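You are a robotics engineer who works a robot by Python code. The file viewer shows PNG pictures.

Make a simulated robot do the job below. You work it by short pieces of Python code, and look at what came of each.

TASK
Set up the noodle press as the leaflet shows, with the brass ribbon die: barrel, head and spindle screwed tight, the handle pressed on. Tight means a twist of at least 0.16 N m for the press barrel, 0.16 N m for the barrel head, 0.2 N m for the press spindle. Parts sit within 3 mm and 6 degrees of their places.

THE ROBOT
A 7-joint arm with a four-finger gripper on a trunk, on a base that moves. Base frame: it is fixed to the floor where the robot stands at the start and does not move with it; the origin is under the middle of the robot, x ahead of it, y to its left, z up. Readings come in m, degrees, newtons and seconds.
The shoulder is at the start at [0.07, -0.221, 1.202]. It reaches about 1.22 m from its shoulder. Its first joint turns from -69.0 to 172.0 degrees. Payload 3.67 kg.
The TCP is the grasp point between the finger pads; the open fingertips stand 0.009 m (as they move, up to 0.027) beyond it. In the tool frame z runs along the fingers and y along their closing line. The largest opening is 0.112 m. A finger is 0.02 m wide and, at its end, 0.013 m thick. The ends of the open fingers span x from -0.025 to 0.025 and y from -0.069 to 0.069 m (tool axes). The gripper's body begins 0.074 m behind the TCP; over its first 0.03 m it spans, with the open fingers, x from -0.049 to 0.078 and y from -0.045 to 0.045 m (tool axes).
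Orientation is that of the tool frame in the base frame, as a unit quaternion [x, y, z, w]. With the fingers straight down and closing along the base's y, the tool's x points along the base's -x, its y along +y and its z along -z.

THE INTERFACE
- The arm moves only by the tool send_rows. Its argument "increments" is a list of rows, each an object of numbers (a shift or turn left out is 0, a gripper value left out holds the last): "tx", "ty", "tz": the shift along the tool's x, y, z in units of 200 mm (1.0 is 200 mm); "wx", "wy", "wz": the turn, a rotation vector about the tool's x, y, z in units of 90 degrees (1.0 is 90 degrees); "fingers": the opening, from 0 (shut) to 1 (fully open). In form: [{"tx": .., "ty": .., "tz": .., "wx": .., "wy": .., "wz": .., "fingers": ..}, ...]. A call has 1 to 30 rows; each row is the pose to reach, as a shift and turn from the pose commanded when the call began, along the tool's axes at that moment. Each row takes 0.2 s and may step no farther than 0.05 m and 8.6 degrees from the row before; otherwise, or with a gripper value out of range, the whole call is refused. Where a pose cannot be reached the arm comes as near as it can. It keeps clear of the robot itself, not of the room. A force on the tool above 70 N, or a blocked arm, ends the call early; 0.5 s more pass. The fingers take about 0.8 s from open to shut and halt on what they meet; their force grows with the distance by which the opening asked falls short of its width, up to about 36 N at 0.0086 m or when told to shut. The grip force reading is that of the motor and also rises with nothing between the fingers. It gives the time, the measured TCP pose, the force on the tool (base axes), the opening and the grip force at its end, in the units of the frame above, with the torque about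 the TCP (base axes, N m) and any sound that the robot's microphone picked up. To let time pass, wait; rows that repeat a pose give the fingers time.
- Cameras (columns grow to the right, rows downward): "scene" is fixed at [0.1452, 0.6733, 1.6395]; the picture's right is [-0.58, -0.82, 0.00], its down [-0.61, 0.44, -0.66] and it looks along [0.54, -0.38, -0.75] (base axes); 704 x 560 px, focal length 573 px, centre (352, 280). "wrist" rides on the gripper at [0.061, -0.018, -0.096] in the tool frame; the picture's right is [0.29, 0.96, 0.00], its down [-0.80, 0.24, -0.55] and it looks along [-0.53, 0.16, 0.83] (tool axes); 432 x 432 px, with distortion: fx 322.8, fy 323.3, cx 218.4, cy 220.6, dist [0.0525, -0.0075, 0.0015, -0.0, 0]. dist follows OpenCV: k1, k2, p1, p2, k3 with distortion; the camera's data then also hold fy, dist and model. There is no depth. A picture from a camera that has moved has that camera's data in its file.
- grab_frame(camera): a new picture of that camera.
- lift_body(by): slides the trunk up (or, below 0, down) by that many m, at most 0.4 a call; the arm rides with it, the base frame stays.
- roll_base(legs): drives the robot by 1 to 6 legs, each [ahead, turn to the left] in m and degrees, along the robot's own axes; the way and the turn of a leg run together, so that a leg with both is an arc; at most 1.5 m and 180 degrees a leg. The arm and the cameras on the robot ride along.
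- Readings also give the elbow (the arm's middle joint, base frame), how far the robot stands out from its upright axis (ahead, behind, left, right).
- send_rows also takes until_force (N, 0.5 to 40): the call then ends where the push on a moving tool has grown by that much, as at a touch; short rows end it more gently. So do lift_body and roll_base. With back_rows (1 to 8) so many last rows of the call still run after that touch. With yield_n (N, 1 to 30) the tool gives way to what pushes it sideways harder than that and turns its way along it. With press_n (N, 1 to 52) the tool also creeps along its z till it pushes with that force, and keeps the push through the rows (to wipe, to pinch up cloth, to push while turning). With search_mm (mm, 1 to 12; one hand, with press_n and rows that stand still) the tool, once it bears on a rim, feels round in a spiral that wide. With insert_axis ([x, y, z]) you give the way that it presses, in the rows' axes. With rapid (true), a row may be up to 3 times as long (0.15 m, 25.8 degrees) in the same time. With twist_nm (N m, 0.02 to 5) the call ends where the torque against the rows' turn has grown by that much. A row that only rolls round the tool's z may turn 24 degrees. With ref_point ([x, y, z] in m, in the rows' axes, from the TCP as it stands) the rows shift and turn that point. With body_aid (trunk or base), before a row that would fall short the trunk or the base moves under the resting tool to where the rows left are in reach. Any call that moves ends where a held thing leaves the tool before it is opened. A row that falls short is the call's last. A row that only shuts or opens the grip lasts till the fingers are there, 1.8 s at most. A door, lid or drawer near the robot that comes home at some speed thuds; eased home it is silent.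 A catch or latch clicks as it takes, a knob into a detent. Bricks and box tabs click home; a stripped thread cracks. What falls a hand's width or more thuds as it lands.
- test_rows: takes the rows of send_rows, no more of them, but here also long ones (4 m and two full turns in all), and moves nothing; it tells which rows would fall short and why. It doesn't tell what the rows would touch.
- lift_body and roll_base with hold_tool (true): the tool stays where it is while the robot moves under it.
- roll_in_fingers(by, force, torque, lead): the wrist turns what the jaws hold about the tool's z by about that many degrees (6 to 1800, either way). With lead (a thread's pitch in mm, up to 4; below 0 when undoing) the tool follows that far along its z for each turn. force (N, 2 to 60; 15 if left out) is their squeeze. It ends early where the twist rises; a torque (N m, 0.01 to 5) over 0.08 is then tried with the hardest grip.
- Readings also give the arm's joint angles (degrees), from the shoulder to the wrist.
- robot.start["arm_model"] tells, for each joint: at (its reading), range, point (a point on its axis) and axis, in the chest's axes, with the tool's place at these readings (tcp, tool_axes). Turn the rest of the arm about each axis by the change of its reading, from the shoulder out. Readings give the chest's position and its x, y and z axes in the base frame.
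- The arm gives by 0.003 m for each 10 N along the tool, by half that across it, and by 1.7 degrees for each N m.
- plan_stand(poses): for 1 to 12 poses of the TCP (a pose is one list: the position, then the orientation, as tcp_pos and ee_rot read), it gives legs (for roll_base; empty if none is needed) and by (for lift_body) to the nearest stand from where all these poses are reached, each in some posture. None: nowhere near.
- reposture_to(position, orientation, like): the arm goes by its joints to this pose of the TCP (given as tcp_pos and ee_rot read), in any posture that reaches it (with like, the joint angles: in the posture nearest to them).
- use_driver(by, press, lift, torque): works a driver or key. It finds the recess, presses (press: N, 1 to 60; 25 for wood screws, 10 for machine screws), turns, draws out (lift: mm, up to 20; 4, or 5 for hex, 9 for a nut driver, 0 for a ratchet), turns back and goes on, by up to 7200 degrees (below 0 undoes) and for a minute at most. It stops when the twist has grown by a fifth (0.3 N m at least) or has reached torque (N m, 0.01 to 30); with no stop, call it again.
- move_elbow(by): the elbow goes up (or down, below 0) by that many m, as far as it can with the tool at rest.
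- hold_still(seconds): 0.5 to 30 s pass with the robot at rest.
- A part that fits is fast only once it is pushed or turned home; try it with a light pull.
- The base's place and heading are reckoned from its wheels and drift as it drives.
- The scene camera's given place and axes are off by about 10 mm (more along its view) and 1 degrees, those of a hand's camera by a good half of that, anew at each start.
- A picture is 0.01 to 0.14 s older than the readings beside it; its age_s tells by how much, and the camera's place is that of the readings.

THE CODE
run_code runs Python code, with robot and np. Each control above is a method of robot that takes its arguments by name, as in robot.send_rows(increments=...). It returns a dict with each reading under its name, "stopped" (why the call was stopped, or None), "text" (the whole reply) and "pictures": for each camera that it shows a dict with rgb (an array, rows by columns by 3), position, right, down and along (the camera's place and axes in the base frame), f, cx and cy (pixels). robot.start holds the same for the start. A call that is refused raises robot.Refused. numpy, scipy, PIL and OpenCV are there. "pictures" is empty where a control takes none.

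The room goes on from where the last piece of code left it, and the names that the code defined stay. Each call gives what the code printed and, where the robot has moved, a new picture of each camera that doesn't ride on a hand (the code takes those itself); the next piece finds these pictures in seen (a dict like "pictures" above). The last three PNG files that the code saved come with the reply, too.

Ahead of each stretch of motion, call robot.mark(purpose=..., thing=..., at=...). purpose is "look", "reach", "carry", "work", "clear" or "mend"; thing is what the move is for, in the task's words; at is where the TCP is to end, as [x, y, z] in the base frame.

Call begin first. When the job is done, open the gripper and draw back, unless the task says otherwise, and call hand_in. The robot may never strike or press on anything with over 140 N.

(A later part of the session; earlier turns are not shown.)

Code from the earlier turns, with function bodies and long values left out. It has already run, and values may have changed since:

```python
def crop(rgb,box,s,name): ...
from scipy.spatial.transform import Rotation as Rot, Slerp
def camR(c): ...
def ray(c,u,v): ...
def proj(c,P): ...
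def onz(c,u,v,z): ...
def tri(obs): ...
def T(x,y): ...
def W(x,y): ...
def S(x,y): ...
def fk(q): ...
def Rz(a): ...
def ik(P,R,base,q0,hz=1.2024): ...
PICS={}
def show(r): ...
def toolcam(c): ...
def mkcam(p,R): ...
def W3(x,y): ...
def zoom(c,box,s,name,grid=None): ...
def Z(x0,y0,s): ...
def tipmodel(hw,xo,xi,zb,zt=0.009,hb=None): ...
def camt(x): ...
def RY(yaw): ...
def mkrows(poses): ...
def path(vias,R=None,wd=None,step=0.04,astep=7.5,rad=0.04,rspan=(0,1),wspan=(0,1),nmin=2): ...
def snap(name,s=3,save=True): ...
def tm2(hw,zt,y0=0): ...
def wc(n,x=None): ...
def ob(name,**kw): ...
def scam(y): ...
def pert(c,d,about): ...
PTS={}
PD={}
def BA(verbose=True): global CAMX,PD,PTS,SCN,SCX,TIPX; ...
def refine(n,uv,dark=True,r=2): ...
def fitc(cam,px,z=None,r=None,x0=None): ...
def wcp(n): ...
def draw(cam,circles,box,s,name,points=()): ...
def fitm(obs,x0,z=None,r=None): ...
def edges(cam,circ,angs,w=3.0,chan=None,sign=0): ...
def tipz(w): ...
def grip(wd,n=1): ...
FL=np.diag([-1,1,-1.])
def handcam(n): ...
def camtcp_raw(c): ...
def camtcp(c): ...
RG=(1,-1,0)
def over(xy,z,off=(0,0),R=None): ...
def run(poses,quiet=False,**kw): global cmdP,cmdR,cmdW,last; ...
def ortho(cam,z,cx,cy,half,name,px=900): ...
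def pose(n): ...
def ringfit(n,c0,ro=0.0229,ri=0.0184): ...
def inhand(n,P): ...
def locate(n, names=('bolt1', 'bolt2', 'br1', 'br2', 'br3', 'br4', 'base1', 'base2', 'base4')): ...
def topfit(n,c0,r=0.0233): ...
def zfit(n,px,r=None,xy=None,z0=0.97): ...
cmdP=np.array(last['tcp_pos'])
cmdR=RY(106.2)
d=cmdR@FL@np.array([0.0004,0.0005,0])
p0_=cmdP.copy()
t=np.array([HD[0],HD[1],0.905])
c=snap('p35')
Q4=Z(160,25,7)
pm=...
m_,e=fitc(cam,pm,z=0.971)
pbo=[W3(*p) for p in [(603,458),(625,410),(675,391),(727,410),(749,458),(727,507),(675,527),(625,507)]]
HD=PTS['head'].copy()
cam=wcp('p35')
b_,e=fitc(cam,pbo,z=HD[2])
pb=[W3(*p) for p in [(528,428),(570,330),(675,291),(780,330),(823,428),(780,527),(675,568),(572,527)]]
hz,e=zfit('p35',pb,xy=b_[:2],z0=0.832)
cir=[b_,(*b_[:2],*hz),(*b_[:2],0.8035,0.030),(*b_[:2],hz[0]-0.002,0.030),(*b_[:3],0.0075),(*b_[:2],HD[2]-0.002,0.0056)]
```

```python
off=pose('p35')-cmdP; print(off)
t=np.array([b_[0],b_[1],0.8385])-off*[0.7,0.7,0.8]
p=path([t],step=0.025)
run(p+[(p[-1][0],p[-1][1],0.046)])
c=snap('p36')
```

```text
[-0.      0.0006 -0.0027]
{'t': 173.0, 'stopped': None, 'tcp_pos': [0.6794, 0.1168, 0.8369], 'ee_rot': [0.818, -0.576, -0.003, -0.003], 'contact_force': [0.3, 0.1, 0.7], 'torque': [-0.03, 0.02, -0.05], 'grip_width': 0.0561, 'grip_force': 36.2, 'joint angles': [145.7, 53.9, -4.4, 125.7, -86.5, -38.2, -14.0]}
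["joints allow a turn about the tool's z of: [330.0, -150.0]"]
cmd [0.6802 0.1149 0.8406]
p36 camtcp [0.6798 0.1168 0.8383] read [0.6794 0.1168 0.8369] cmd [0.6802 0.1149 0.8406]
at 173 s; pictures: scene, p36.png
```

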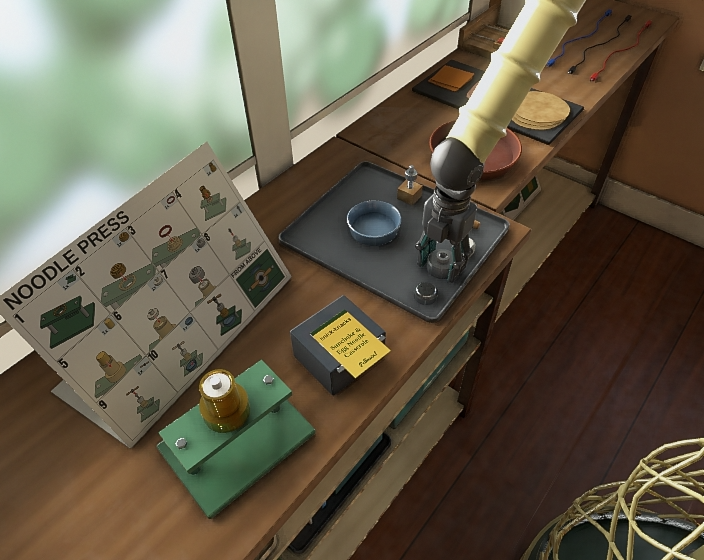

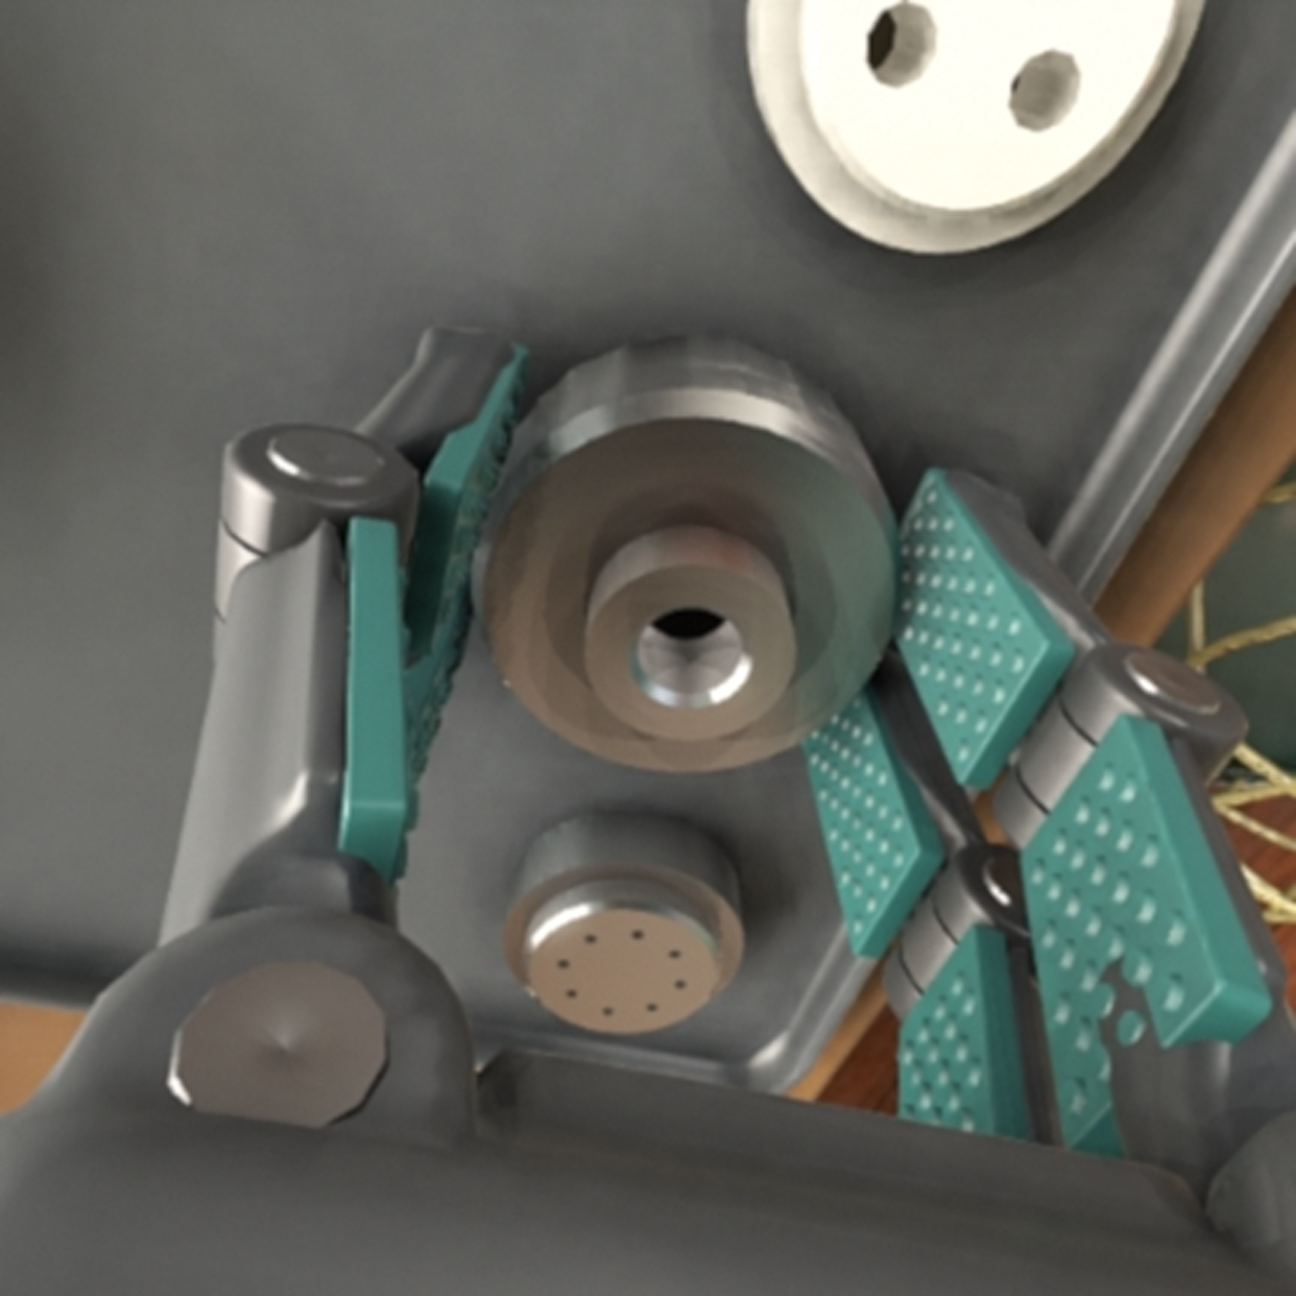

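```python
hc=handcam('p36')
h1,e=fitc(hc,[W3(*p) for p in [(586,648),(617,588),(690,562),(763,588),(795,648),(763,714),(690,741),(617,714)]],r=0.0129,x0=[0,0,0.002]); print(h1,e)
h2,e=fitc(hc,[W3(*p) for p in [(483,590),(545,468),(690,418),(835,468),(893,590),(835,716),(690,771),(545,716)]],r=0.0272,x0=[0,0,-0.008]); print(h2,e)
AX=(PTS['bolt1']+PTS['bolt2'])[:2]/2; print(AX)
robot.mark(purpose='carry',thing='barrel head',at=[*AX,0.99])
t=over(AX,1.02,h2[:2],RY(189))
run(path([cmdP+[0,0.0,0.14],t+[0.01,-0.05,0.04],t+[0,0,0.025],t],RY(189),rad=0.07,rspan=(0.08,0.92)))
c=snap('p37')
```

```text
[-0.0031 -0.0003  0.0026  0.0129] [-0.1   0.12  0.15 -0.16 -0.07  0.01  0.25 -0.21]
[-0.0018  0.0003 -0.01    0.0272] [ 0.3   0.24 -0.19 -0.1  -0.07  0.18  0.2  -0.58]
[0.5743 0.6104]
{'t': 177.4, 'stopped': None, 'tcp_pos': [0.5711, 0.6117, 1.02], 'ee_rot': [0.997, 0.078, 0.001, -0.002], 'contact_force': [0.8, -1.0, -3.6], 'torque': [-0.02, 0.03, 0.02], 'grip_width': 0.0561, 'grip_force': 35.8, 'joint angles': [121.3, 18.8, 45.1, 86.4, -54.3, -62.9, -90.7]}
["joints allow a turn about the tool's z of: [250.0, -90.0]"]
cmd [0.5725 0.6104 1.02  ]
p37 camtcp [0.5716 0.6114 1.0198] read [0.5711 0.6117 1.02  ] cmd [0.5725 0.6104 1.02  ]
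at 177 s; pictures: scene, p37.png
```

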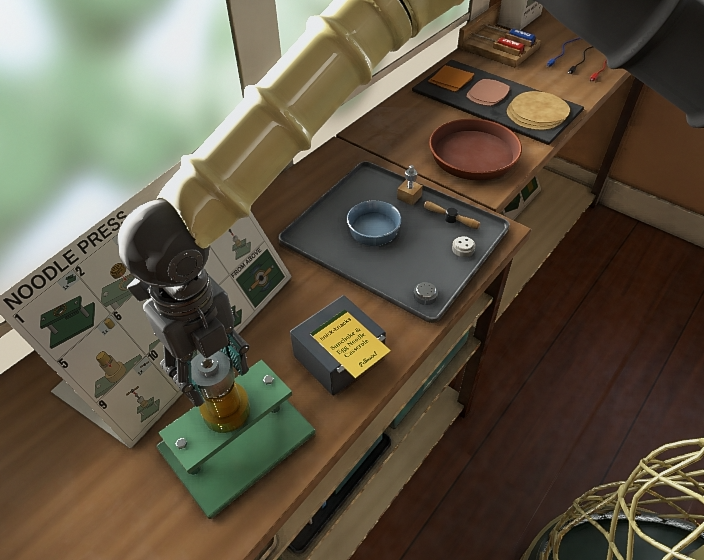

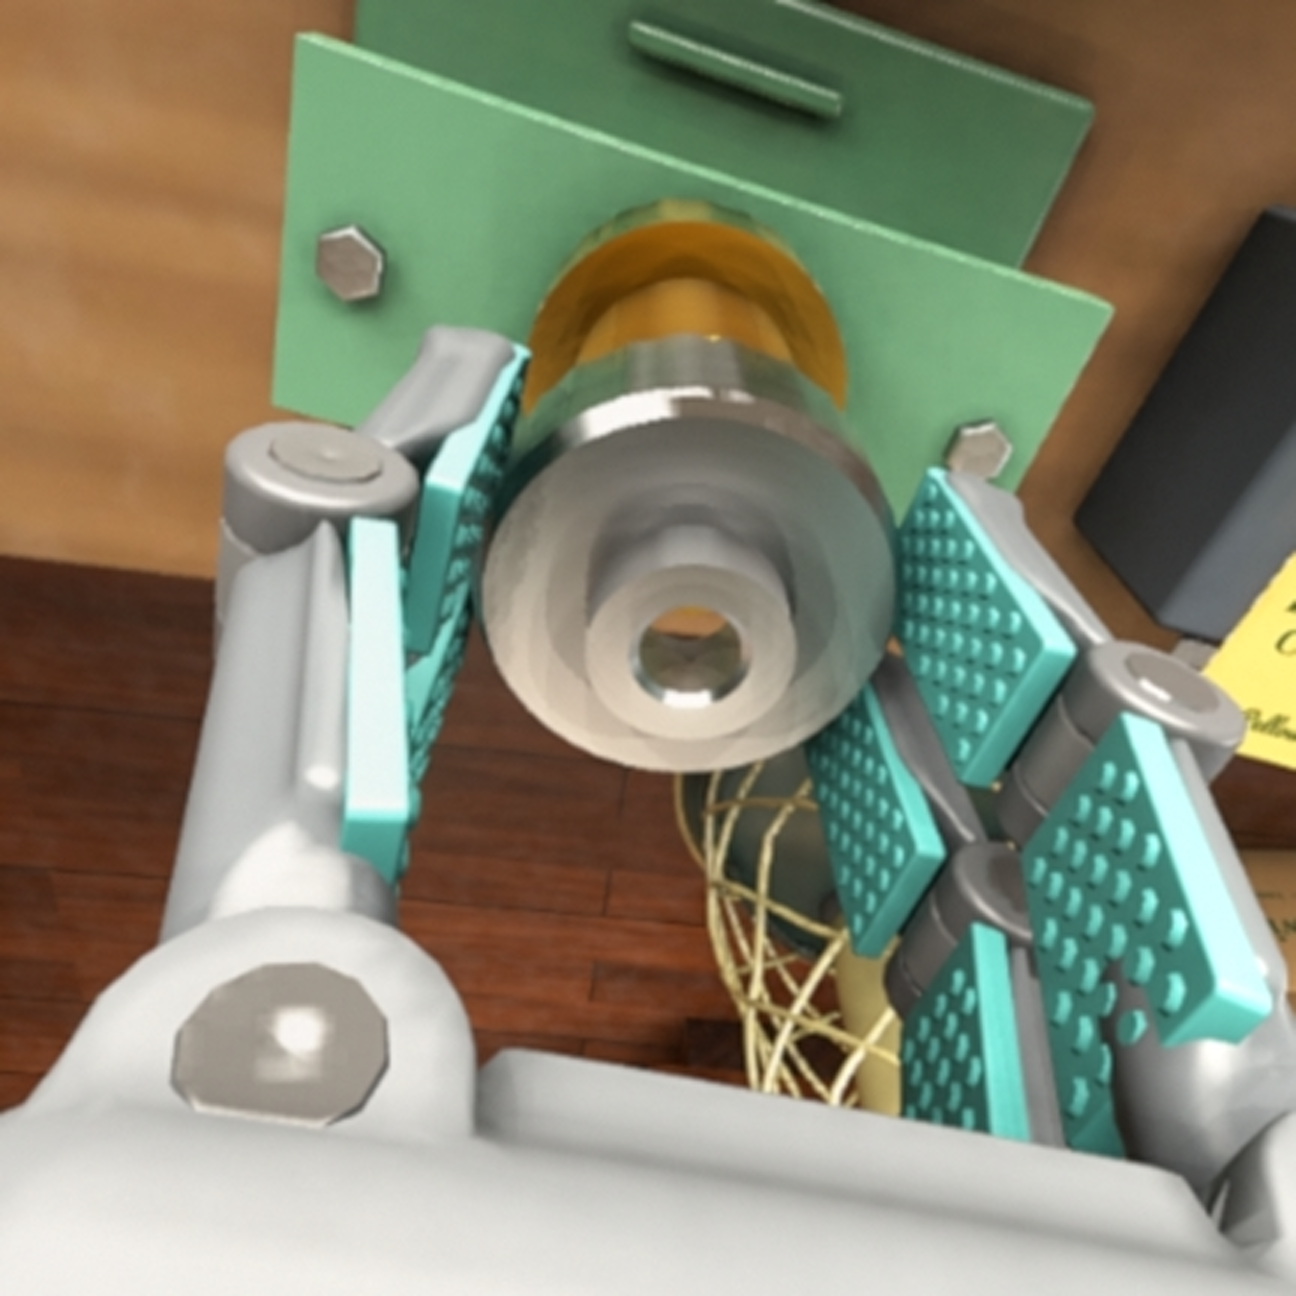

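```python
ob('bolt1',p37=W3(347,268)); ob('br4',p37=W3(297,37)); ob('br1',p37=W3(272,402)); ob('br3',p37=W3(1113,310)); ob('base4',p37=W3(1094,106)); ob('bolt2',p37=W3(981,452))
locate('p37'); hc=handcam('p37')
a=inhand('p37',[*AX,0.971]); f_=inhand('p37',[*AX,0.921]); c2=np.array([*f_,0.034])
for it in range(3):
    pf=edges(hc,c2,np.r_[np.arange(95,135,6),np.arange(205,255,6)],w=3,chan=RG,sign=-1); c2,e=fitc(hc,pf,z=f_[2],x0=c2)
print(a,f_,c2,e.std())
dd=a[:2]+0.5*(c2[:2]-f_[:2])-np.array([-0.0024,0]); print(dd)
if np.linalg.norm(dd)<0.004:
    d=cmdR@FL@np.array([*dd,0]); p0_=cmdP.copy()
    r=run([(p0_+d+[0,0,-dz],cmdR,None) for dz in np.arange(0.004,0.0401,0.003)],until_force=8)
    c=snap('p38')
```

```text
p37 dev [0.6 0.6 0.7] [0.06 0.01 0.13] res 0.85 pose [0.5722 0.612  1.0205]
[-0.0019  0.002  -0.0495] [-0.0019  0.002  -0.0995] [-0.0019  0.0018 -0.0995  0.0338] 0.3451448971084463
[0.0005 0.0019]
{'t': 179.6, 'stopped': "stopped in row 9: the force on the tool changed by as much as was asked; the commanded pose now lies on the row's line, as far along as the tool got", 'tcp_pos': [0.5699, 0.6092, 0.9989], 'ee_rot': [0.997, 0.077, 0.001, -0.001], 'contact_force': [-1.1, -0.7, -1.7], 'torque': [-0.02, 0.03, -0.02], 'grip_width': 0.0561, 'grip_force': 35.6, 'joint angles': [119.9, 18.9, 44.8, 86.7, -55.5, -61.7, -90.1]}
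["joints allow a turn about the tool's z of: [260.0, -90.0]", "stopped in row 9: the force on the tool changed by as much as was asked; the commanded pose now lies on the row's line, as far along as the tool got"]
cmd [0.5723 0.6085 0.9989]
p38 camtcp [0.5708 0.6094 0.9989] read [0.5699 0.6092 0.9989] cmd [0.5723 0.6085 0.9989]
at 180 s; pictures: scene, p38.png
```

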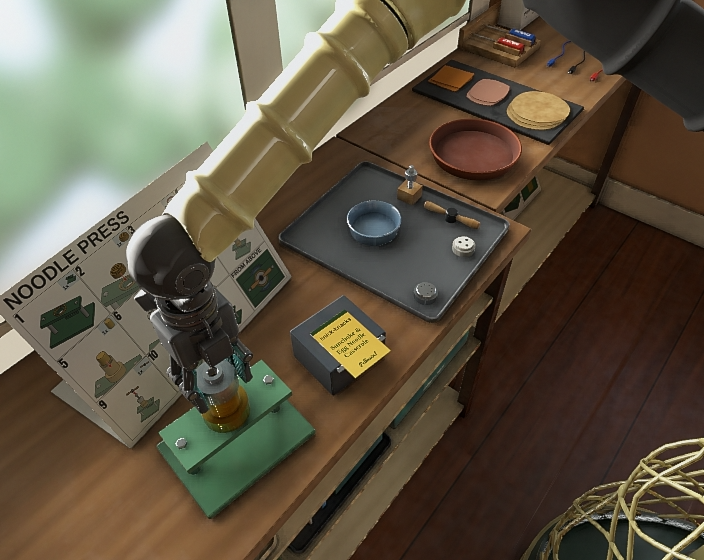

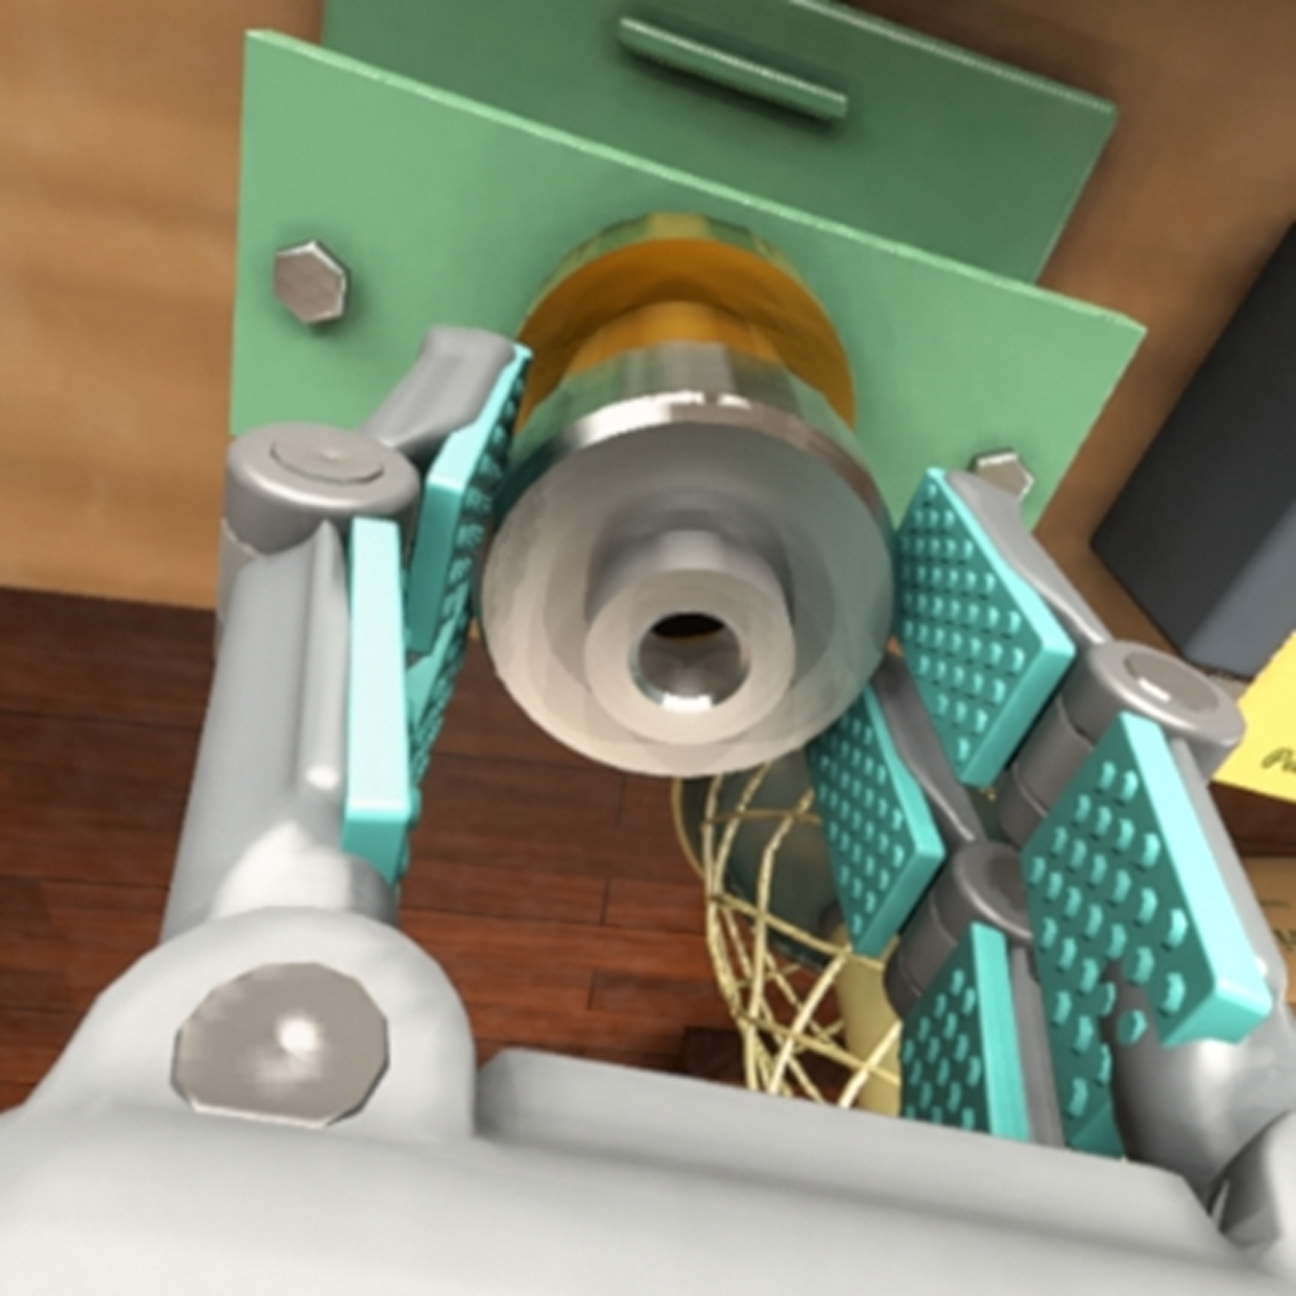

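```python
ob('bolt1',p38=W3(308,286)); ob('br4',p38=W3(247,34)); ob('br3',p38=W3(1146,329)); ob('base4',p38=W3(1116,108)); PICS['p38']['loaded']=True
locate('p38'); hc=handcam('p38')
pb38=[W3(*p) for p in [(585,654),(616,594),(689,568),(762,594),(794,654),(762,719),(689,746),(616,719)]]
h1,e=fitc(hc,pb38,z=0.0015); a=inhand('p38',[*AX,1.0]); print(h1,a,fitc(wcp('p38'),pb38,r=h1[3],x0=[*AX,1.0])[0])
o=(h1[:2]+a[:2])/2; print(o)
C=cmdP+cmdR@FL@np.array([*o,0]); z0=cmdP[2]
robot.mark(purpose='work',thing='barrel head',at=[*AX,0.993])
ang=np.cumsum([4,7]+[8.4]*23+[6,3])
p=[(over(C,z0-0.0007-0.0015*a_/360,o,RY(189-a_)),RY(189-a_),None) for a_ in ang]
r=run(p,twist_nm=0.2)
c=snap('p39')
```

```text
p38 dev [1.9 0.3 0.3] [ 0.   -0.08  0.08] res 0.6 pose [0.5721 0.61   0.9992]
[-0.0016  0.0001  0.0015  0.0131] [-0.0023  0.      0.0008] [0.5737 0.6102 1.0007 0.0131]
[-0.0019  0.    ]
{'t': 185.3, 'stopped': None, 'tcp_pos': [0.576, 0.6087, 0.9974], 'ee_rot': [0.211, 0.978, 0.002, -0.001], 'contact_force': [-0.3, 2.3, -3.4], 'torque': [-0.07, 0.07, 0.01], 'grip_width': 0.0561, 'grip_force': 35.2, 'joint angles': [133.3, -9.6, 5.8, 86.5, 3.5, -45.9, 84.4]}
["joints allow a turn about the tool's z of: [40.0, -300.0]"]
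cmd [0.576  0.6079 0.9973]
p39 camtcp [0.5763 0.609  0.9979] read [0.576  0.6087 0.9974] cmd [0.576  0.6079 0.9973]
at 185 s; pictures: scene, p39.png
```

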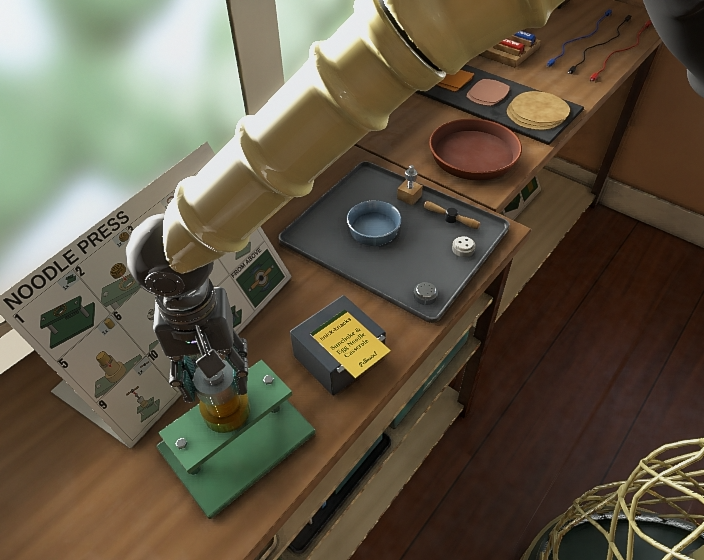

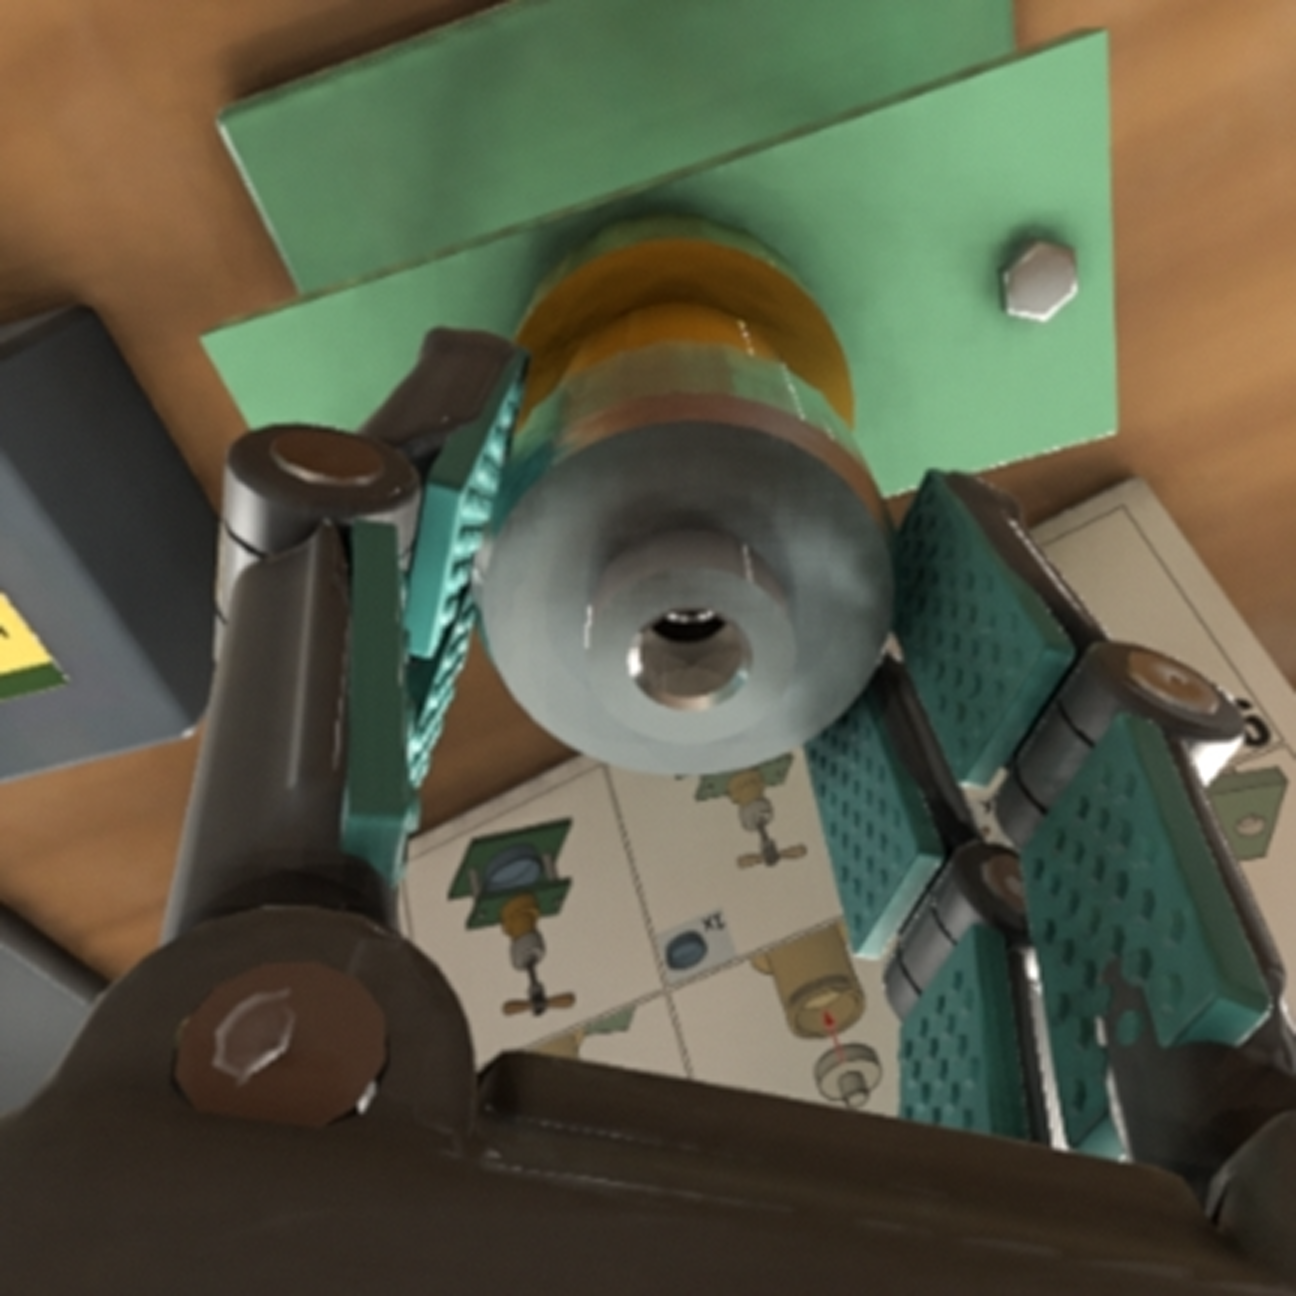

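```python
yaw0=189-ang[-1]
d=cmdR@FL@np.array([-0.0019,0,0])+np.array([0,0.0003,0]); P1=cmdP+d
p=[(cmdP,cmdR,0.068),(P1,RY(yaw0+5),None)]+[(P1,RY(y_),None) for y_ in np.linspace(yaw0+5,189,10)[1:]]
run(p)
last=robot.roll_in_fingers(by=1080,force=20,torque=0.27,lead=2); show(last)
cmdP=np.array(last['tcp_pos']); cmdR=Rot.from_quat(last['ee_rot']).as_matrix()
c=snap('p40')
```

```text
{'t': 188.2, 'stopped': None, 'tcp_pos': [0.5738, 0.6107, 0.9981], 'ee_rot': [0.997, 0.079, 0.0, -0.004], 'contact_force': [-0.7, -0.9, 0.1], 'torque': [-0.02, 0.0, -0.02], 'grip_width': 0.0679, 'grip_force': 0.1, 'joint angles': [119.9, 19.0, 44.6, 86.6, -55.5, -61.2, -90.3]}
["joints allow a turn about the tool's z of: [260.0, -90.0]"]
cmd [0.5743 0.609  0.9973]
{'t': 246.0, 'stopped': 'the twist at the wrist rose to the torque asked for', 'tcp_pos': [0.5721, 0.6106, 0.9944], 'ee_rot': [-0.698, 0.716, 0.001, 0.002], 'contact_force': [-1.1, 0.0, -0.3], 'torque': [0.01, 0.0, 0.0], 'grip_width': 0.0713, 'grip_force': 0.1, 'joint angles': [124.8, 12.8, 34.2, 86.5, -43.8, -54.6, 3.6]}
['mean force: [-0.06, 0.43, 0.15]', 'fingers rolled: 868.0', 'strokes: 7', 'stopped: the twist at the wrist rose to the torque asked for']
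p40 camtcp [0.5727 0.611  0.9942] read [0.5721 0.6106 0.9944] cmd [0.5721 0.6106 0.9944]
at 246 s; pictures: scene, p40.png
```

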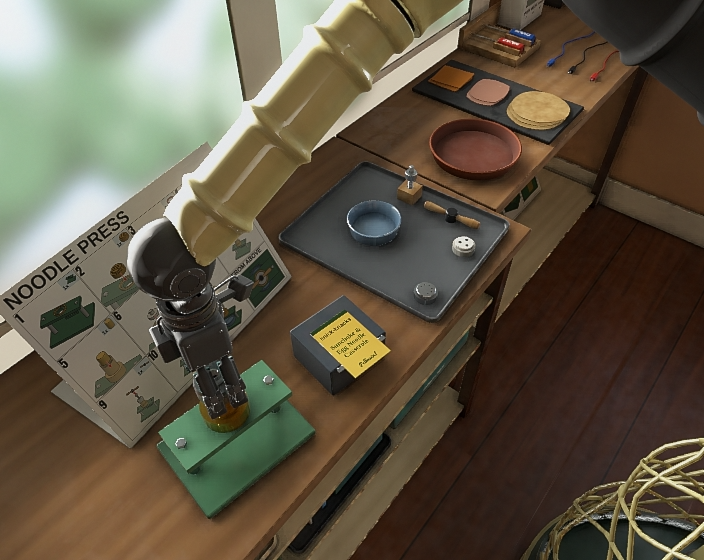

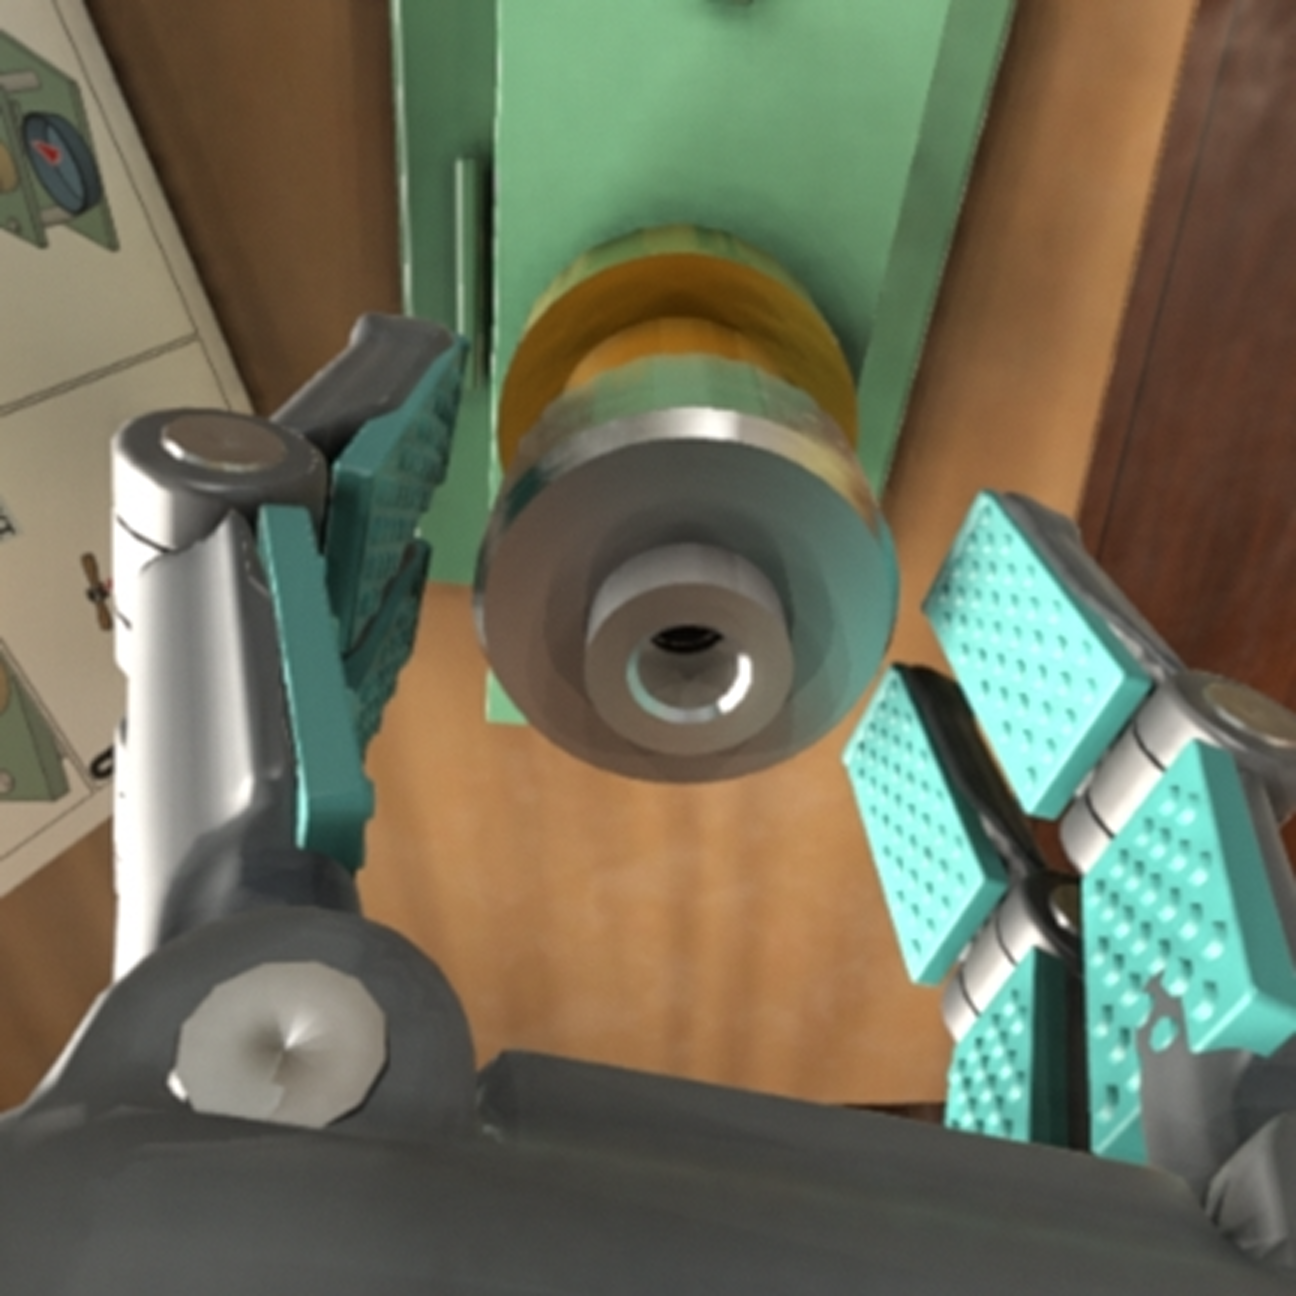

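```python
pb40=[W3(*p) for p in [(584,667),(615,607),(688,581),(762,607),(793,667),(761,730),(688,756),(615,730)]]
PICS['p40']['loaded']=True
HB,e=fitc(wcp('p40'),pb40,r=0.0131,x0=[*AX,0.995]); print(HB,e,zfit('p40',pb40,z0=0.995))
SP=PTS['spindle'].copy(); print(SP)
k17=[W3(*p) for p in [(690,110),(705,50),(745,12),(790,6),(835,40),(857,105),(840,160),(800,192),(760,199),(715,172)]]
k18=[W3(*p) for p in [(733,180),(745,110),(790,40),(870,2),(950,12),(1000,80),(1015,160),(985,240),(920,292),(850,308),(785,285),(745,235)]]
kk,e=fitm([(wcp('p17'),k17),(wcp('p18'),k18)],[*SP[:2],0.874,0.0135]); print(kk,e)
x,y=kk[:2]
cir=[kk,(x,y,kk[2]-0.012,kk[3]),(x,y,SP[2],0.005),(x,y,kk[2],0.006),(x,y,0.834,0.005)]
draw(SCN,cir,np.array([392,158,430,210]),22,'a.png'); draw(wcp('p18'),cir,np.array([235,0,350,115]),9,'b.png')
for a_,b2_ in [((619,163),(615,231)),((804,235),(886,331))]: print(tri([(wcp('p17'),*W3(*a_)),(wcp('p18'),*W3(*b2_))]))
for p in [(555,573),(755,655),(878,530)]: print(onz(SCN,*Z(355,145,13)(*p),0.834))
```

```text
[0.5726 0.611  0.996  0.0131] [-0.06  0.07  0.13 -0.13 -0.05  0.01  0.18 -0.16] (array([0.9977, 0.0129]), np.float64(1.0320906032443296))
[0.8869 0.0393 0.8883]
[0.8869 0.0391 0.8757 0.0125] [-0.1  0.4  0.5  0.4 -0.2  0.4  0.5 -0.2 -0.4 -0.8  0.3  0.1 -0.  -0.6 -0.5 -0.7  0.1  0.5  0.  -0.   0.1  0.3]
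(array([0.9105, 0.0272, 0.8489]), array([0.0002, 0.0002]))
(array([0.8976, 0.0628, 0.8421]), array([0.0002, 0.0002]))
[0.8952 0.0652 0.834 ]
[0.8597 0.0503 0.834 ]
[0.8738 0.0137 0.834 ]
at 246 s; pictures: a.png, b.png
```

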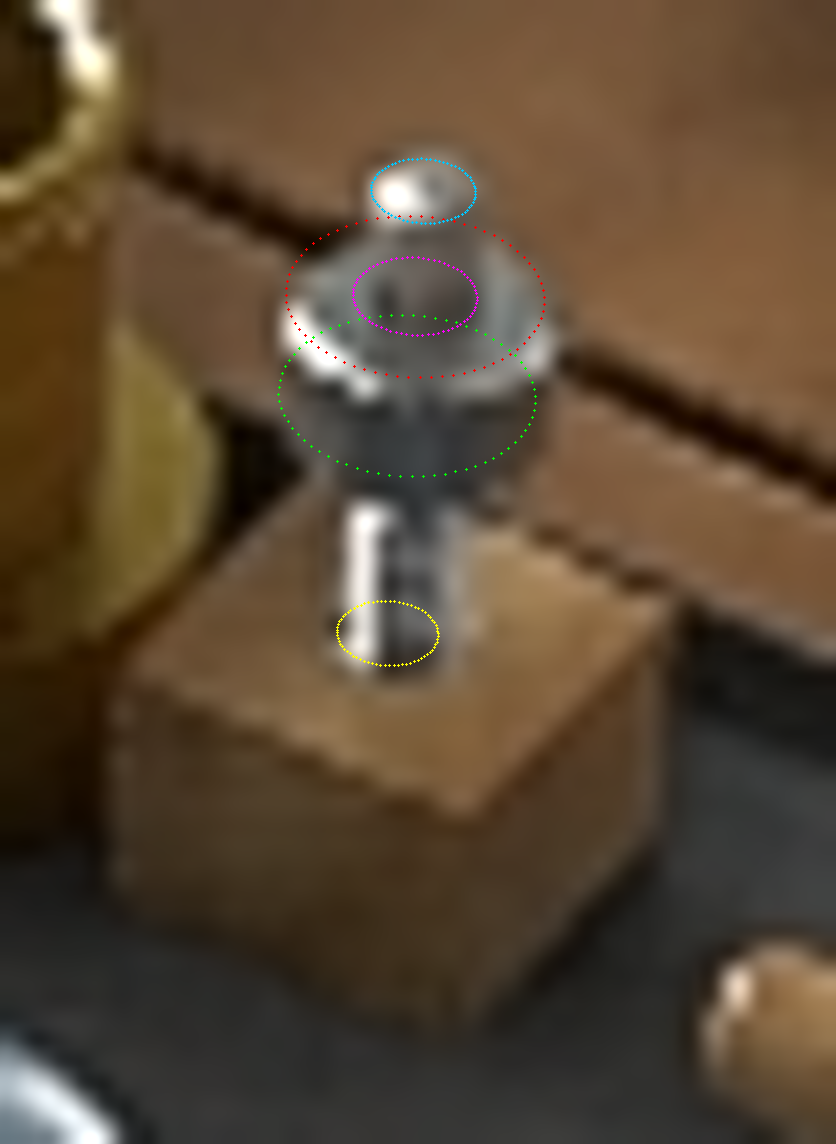

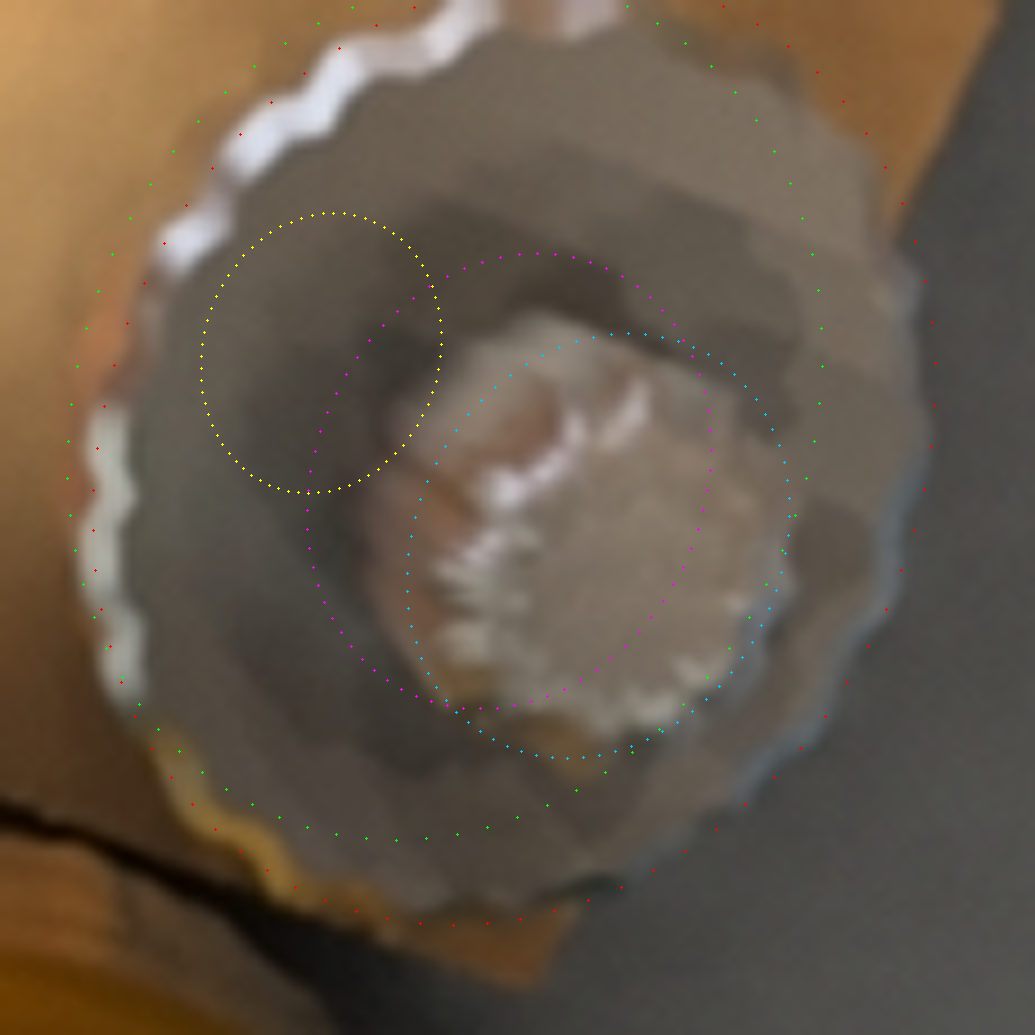

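```python
def yawof(R): return np.degrees(np.arctan2(-R[1,0],-R[0,0]))
print(yawof(cmdR)); cmdP=pose('p40')
robot.mark(purpose='clear',thing='barrel head',at=[*AX,1.04])
robot.mark(purpose='reach',thing='press spindle',at=[SP[0],SP[1],0.883])
t=np.array([SP[0],SP[1],0.935])
run(path([cmdP+[0,0,0.075],t+[-0.01,0.02,0.07],t],RY(88),0.044,rad=0.05,wspan=(0.2,1)))
c=snap('p41')
```

```text
88.5415120918283
{'t': 250.7, 'stopped': None, 'tcp_pos': [0.8861, 0.0366, 0.9374], 'ee_rot': [-0.696, 0.718, 0.0, 0.001], 'contact_force': [-1.0, -0.6, -0.5], 'torque': [0.0, -0.01, -0.03], 'grip_width': 0.0441, 'grip_force': 0.0, 'joint angles': [162.5, 61.7, -13.0, 103.3, -66.6, -54.8, -29.6]}
["joints allow a turn about the tool's z of: [300.0, -140.0]"]
cmd [0.8869 0.0393 0.935 ]
p41 camtcp [0.8867 0.0378 0.9361] read [0.8861 0.0366 0.9374] cmd [0.8869 0.0393 0.935 ]
at 251 s; pictures: scene, p41.png
```

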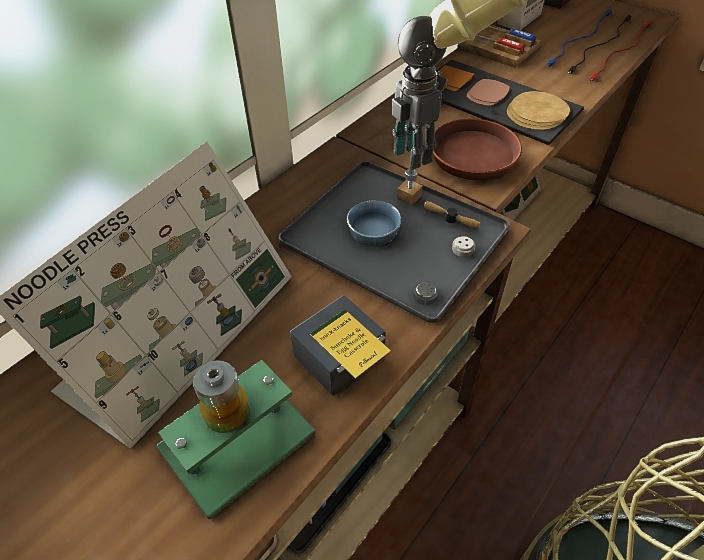

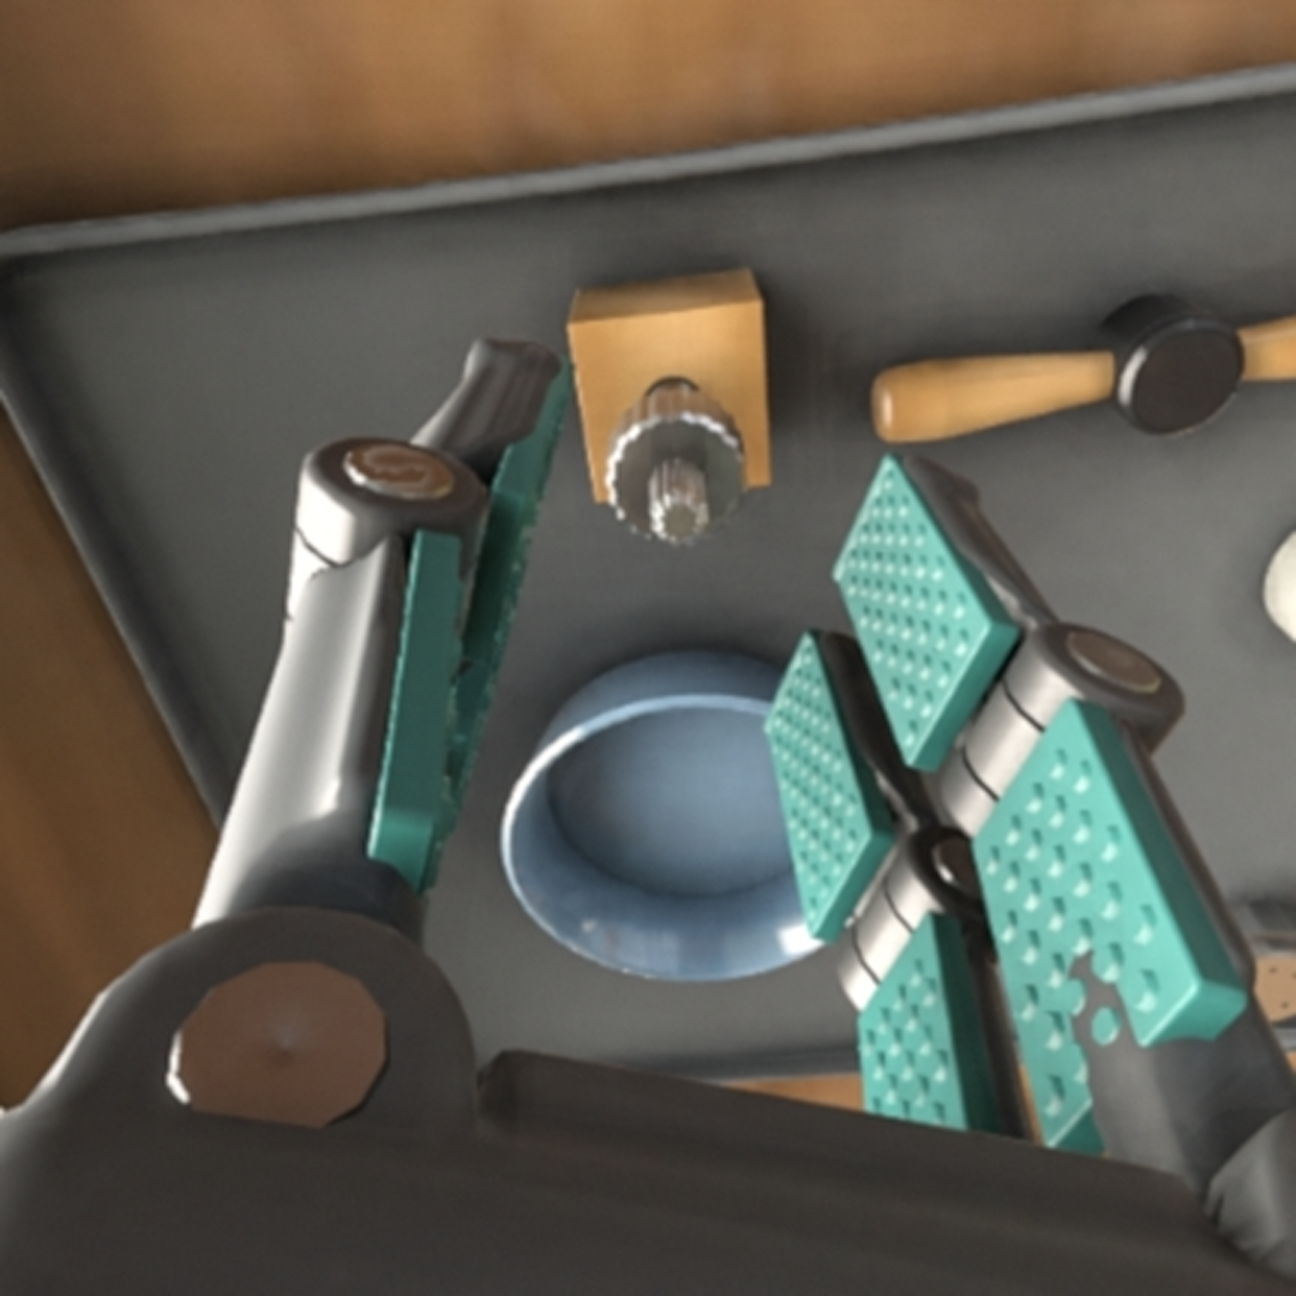

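```python
ob('spindle',p41=W3(679,521)); ob('hub',p41=W3(1180,374))
ob('blkA',p41=W3(567,324)); ob('blkB',p41=W3(764,300),sc=Z(355,145,13)(878,530)); ob('blkC',p41=W3(771,483),sc=Z(355,145,13)(755,655)); ob('blkD',p41=W3(596,502),p17=W3(804,235),p18=W3(886,331),sc=Z(355,145,13)(555,573)); ob('blkA',p17=W3(619,163),p18=W3(615,231))
BA(False); SP=PTS['spindle'].copy(); print(SP,PTS['hub'],[PTS['blk'+k] for k in 'ABCD'],PD['p41']*1000)
k41=[W3(*p) for p in [(606,482),(627,435),(676,417),(725,435),(746,482),(726,525),(627,525)]]
kk,e=fitm([(wcp('p17'),k17),(wcp('p18'),k18),(wcp('p41'),k41)],[*SP[:2],0.874,0.0135]); print(kk,e)
x,y=kk[:2]
cir=[kk,(x,y,kk[2]-0.014,kk[3]),(x,y,SP[2],0.005),(x,y,kk[2],0.005),(x,y,0.834,0.006)]
draw(wcp('p41'),cir,np.array([185,105,265,190]),12,'a.png'); print(inhand('p41',kk[:3]),inhand('p41',SP))
```

```text
cost 74.6 cam [ 4.3385 -5.4479 -5.5593] [-0.1762 -0.1948  0.1481] sd [0.3713 0.2875 0.8381] 
scene [-14.2215   1.2683   0.7543] [ 0.375  -0.6159  2.0125] tip [ 24.9401   5.2493 -34.9571  58.2029  56.1435   9.0546]
[0.8865 0.039  0.8897] [0.7811 0.0081 0.8253] [array([0.9121, 0.0281, 0.835 ]), array([0.8747, 0.0135, 0.8344]), array([0.8608, 0.0504, 0.8345]), array([0.8977, 0.0652, 0.8342])] [ 0.094  -0.2941 -0.2317  0.2872  0.6278 -0.4581]
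[0.8865 0.0393 0.8748 0.0125] [ 0.   0.4  0.4  0.2 -0.4  0.3  0.5 -0.1 -0.2 -0.6  0.2  0.1  0.1 -0.4 -0.3 -0.5  0.3  0.6 -0.  -0.1 -0.   0.2  0.1  0.1 -0.2 -0.1  0.  -0.2 -0.4]
[ 0.0016  0.0005 -0.0611] [ 0.0013  0.0005 -0.0462]
at 251 s; pictures: a.png
```

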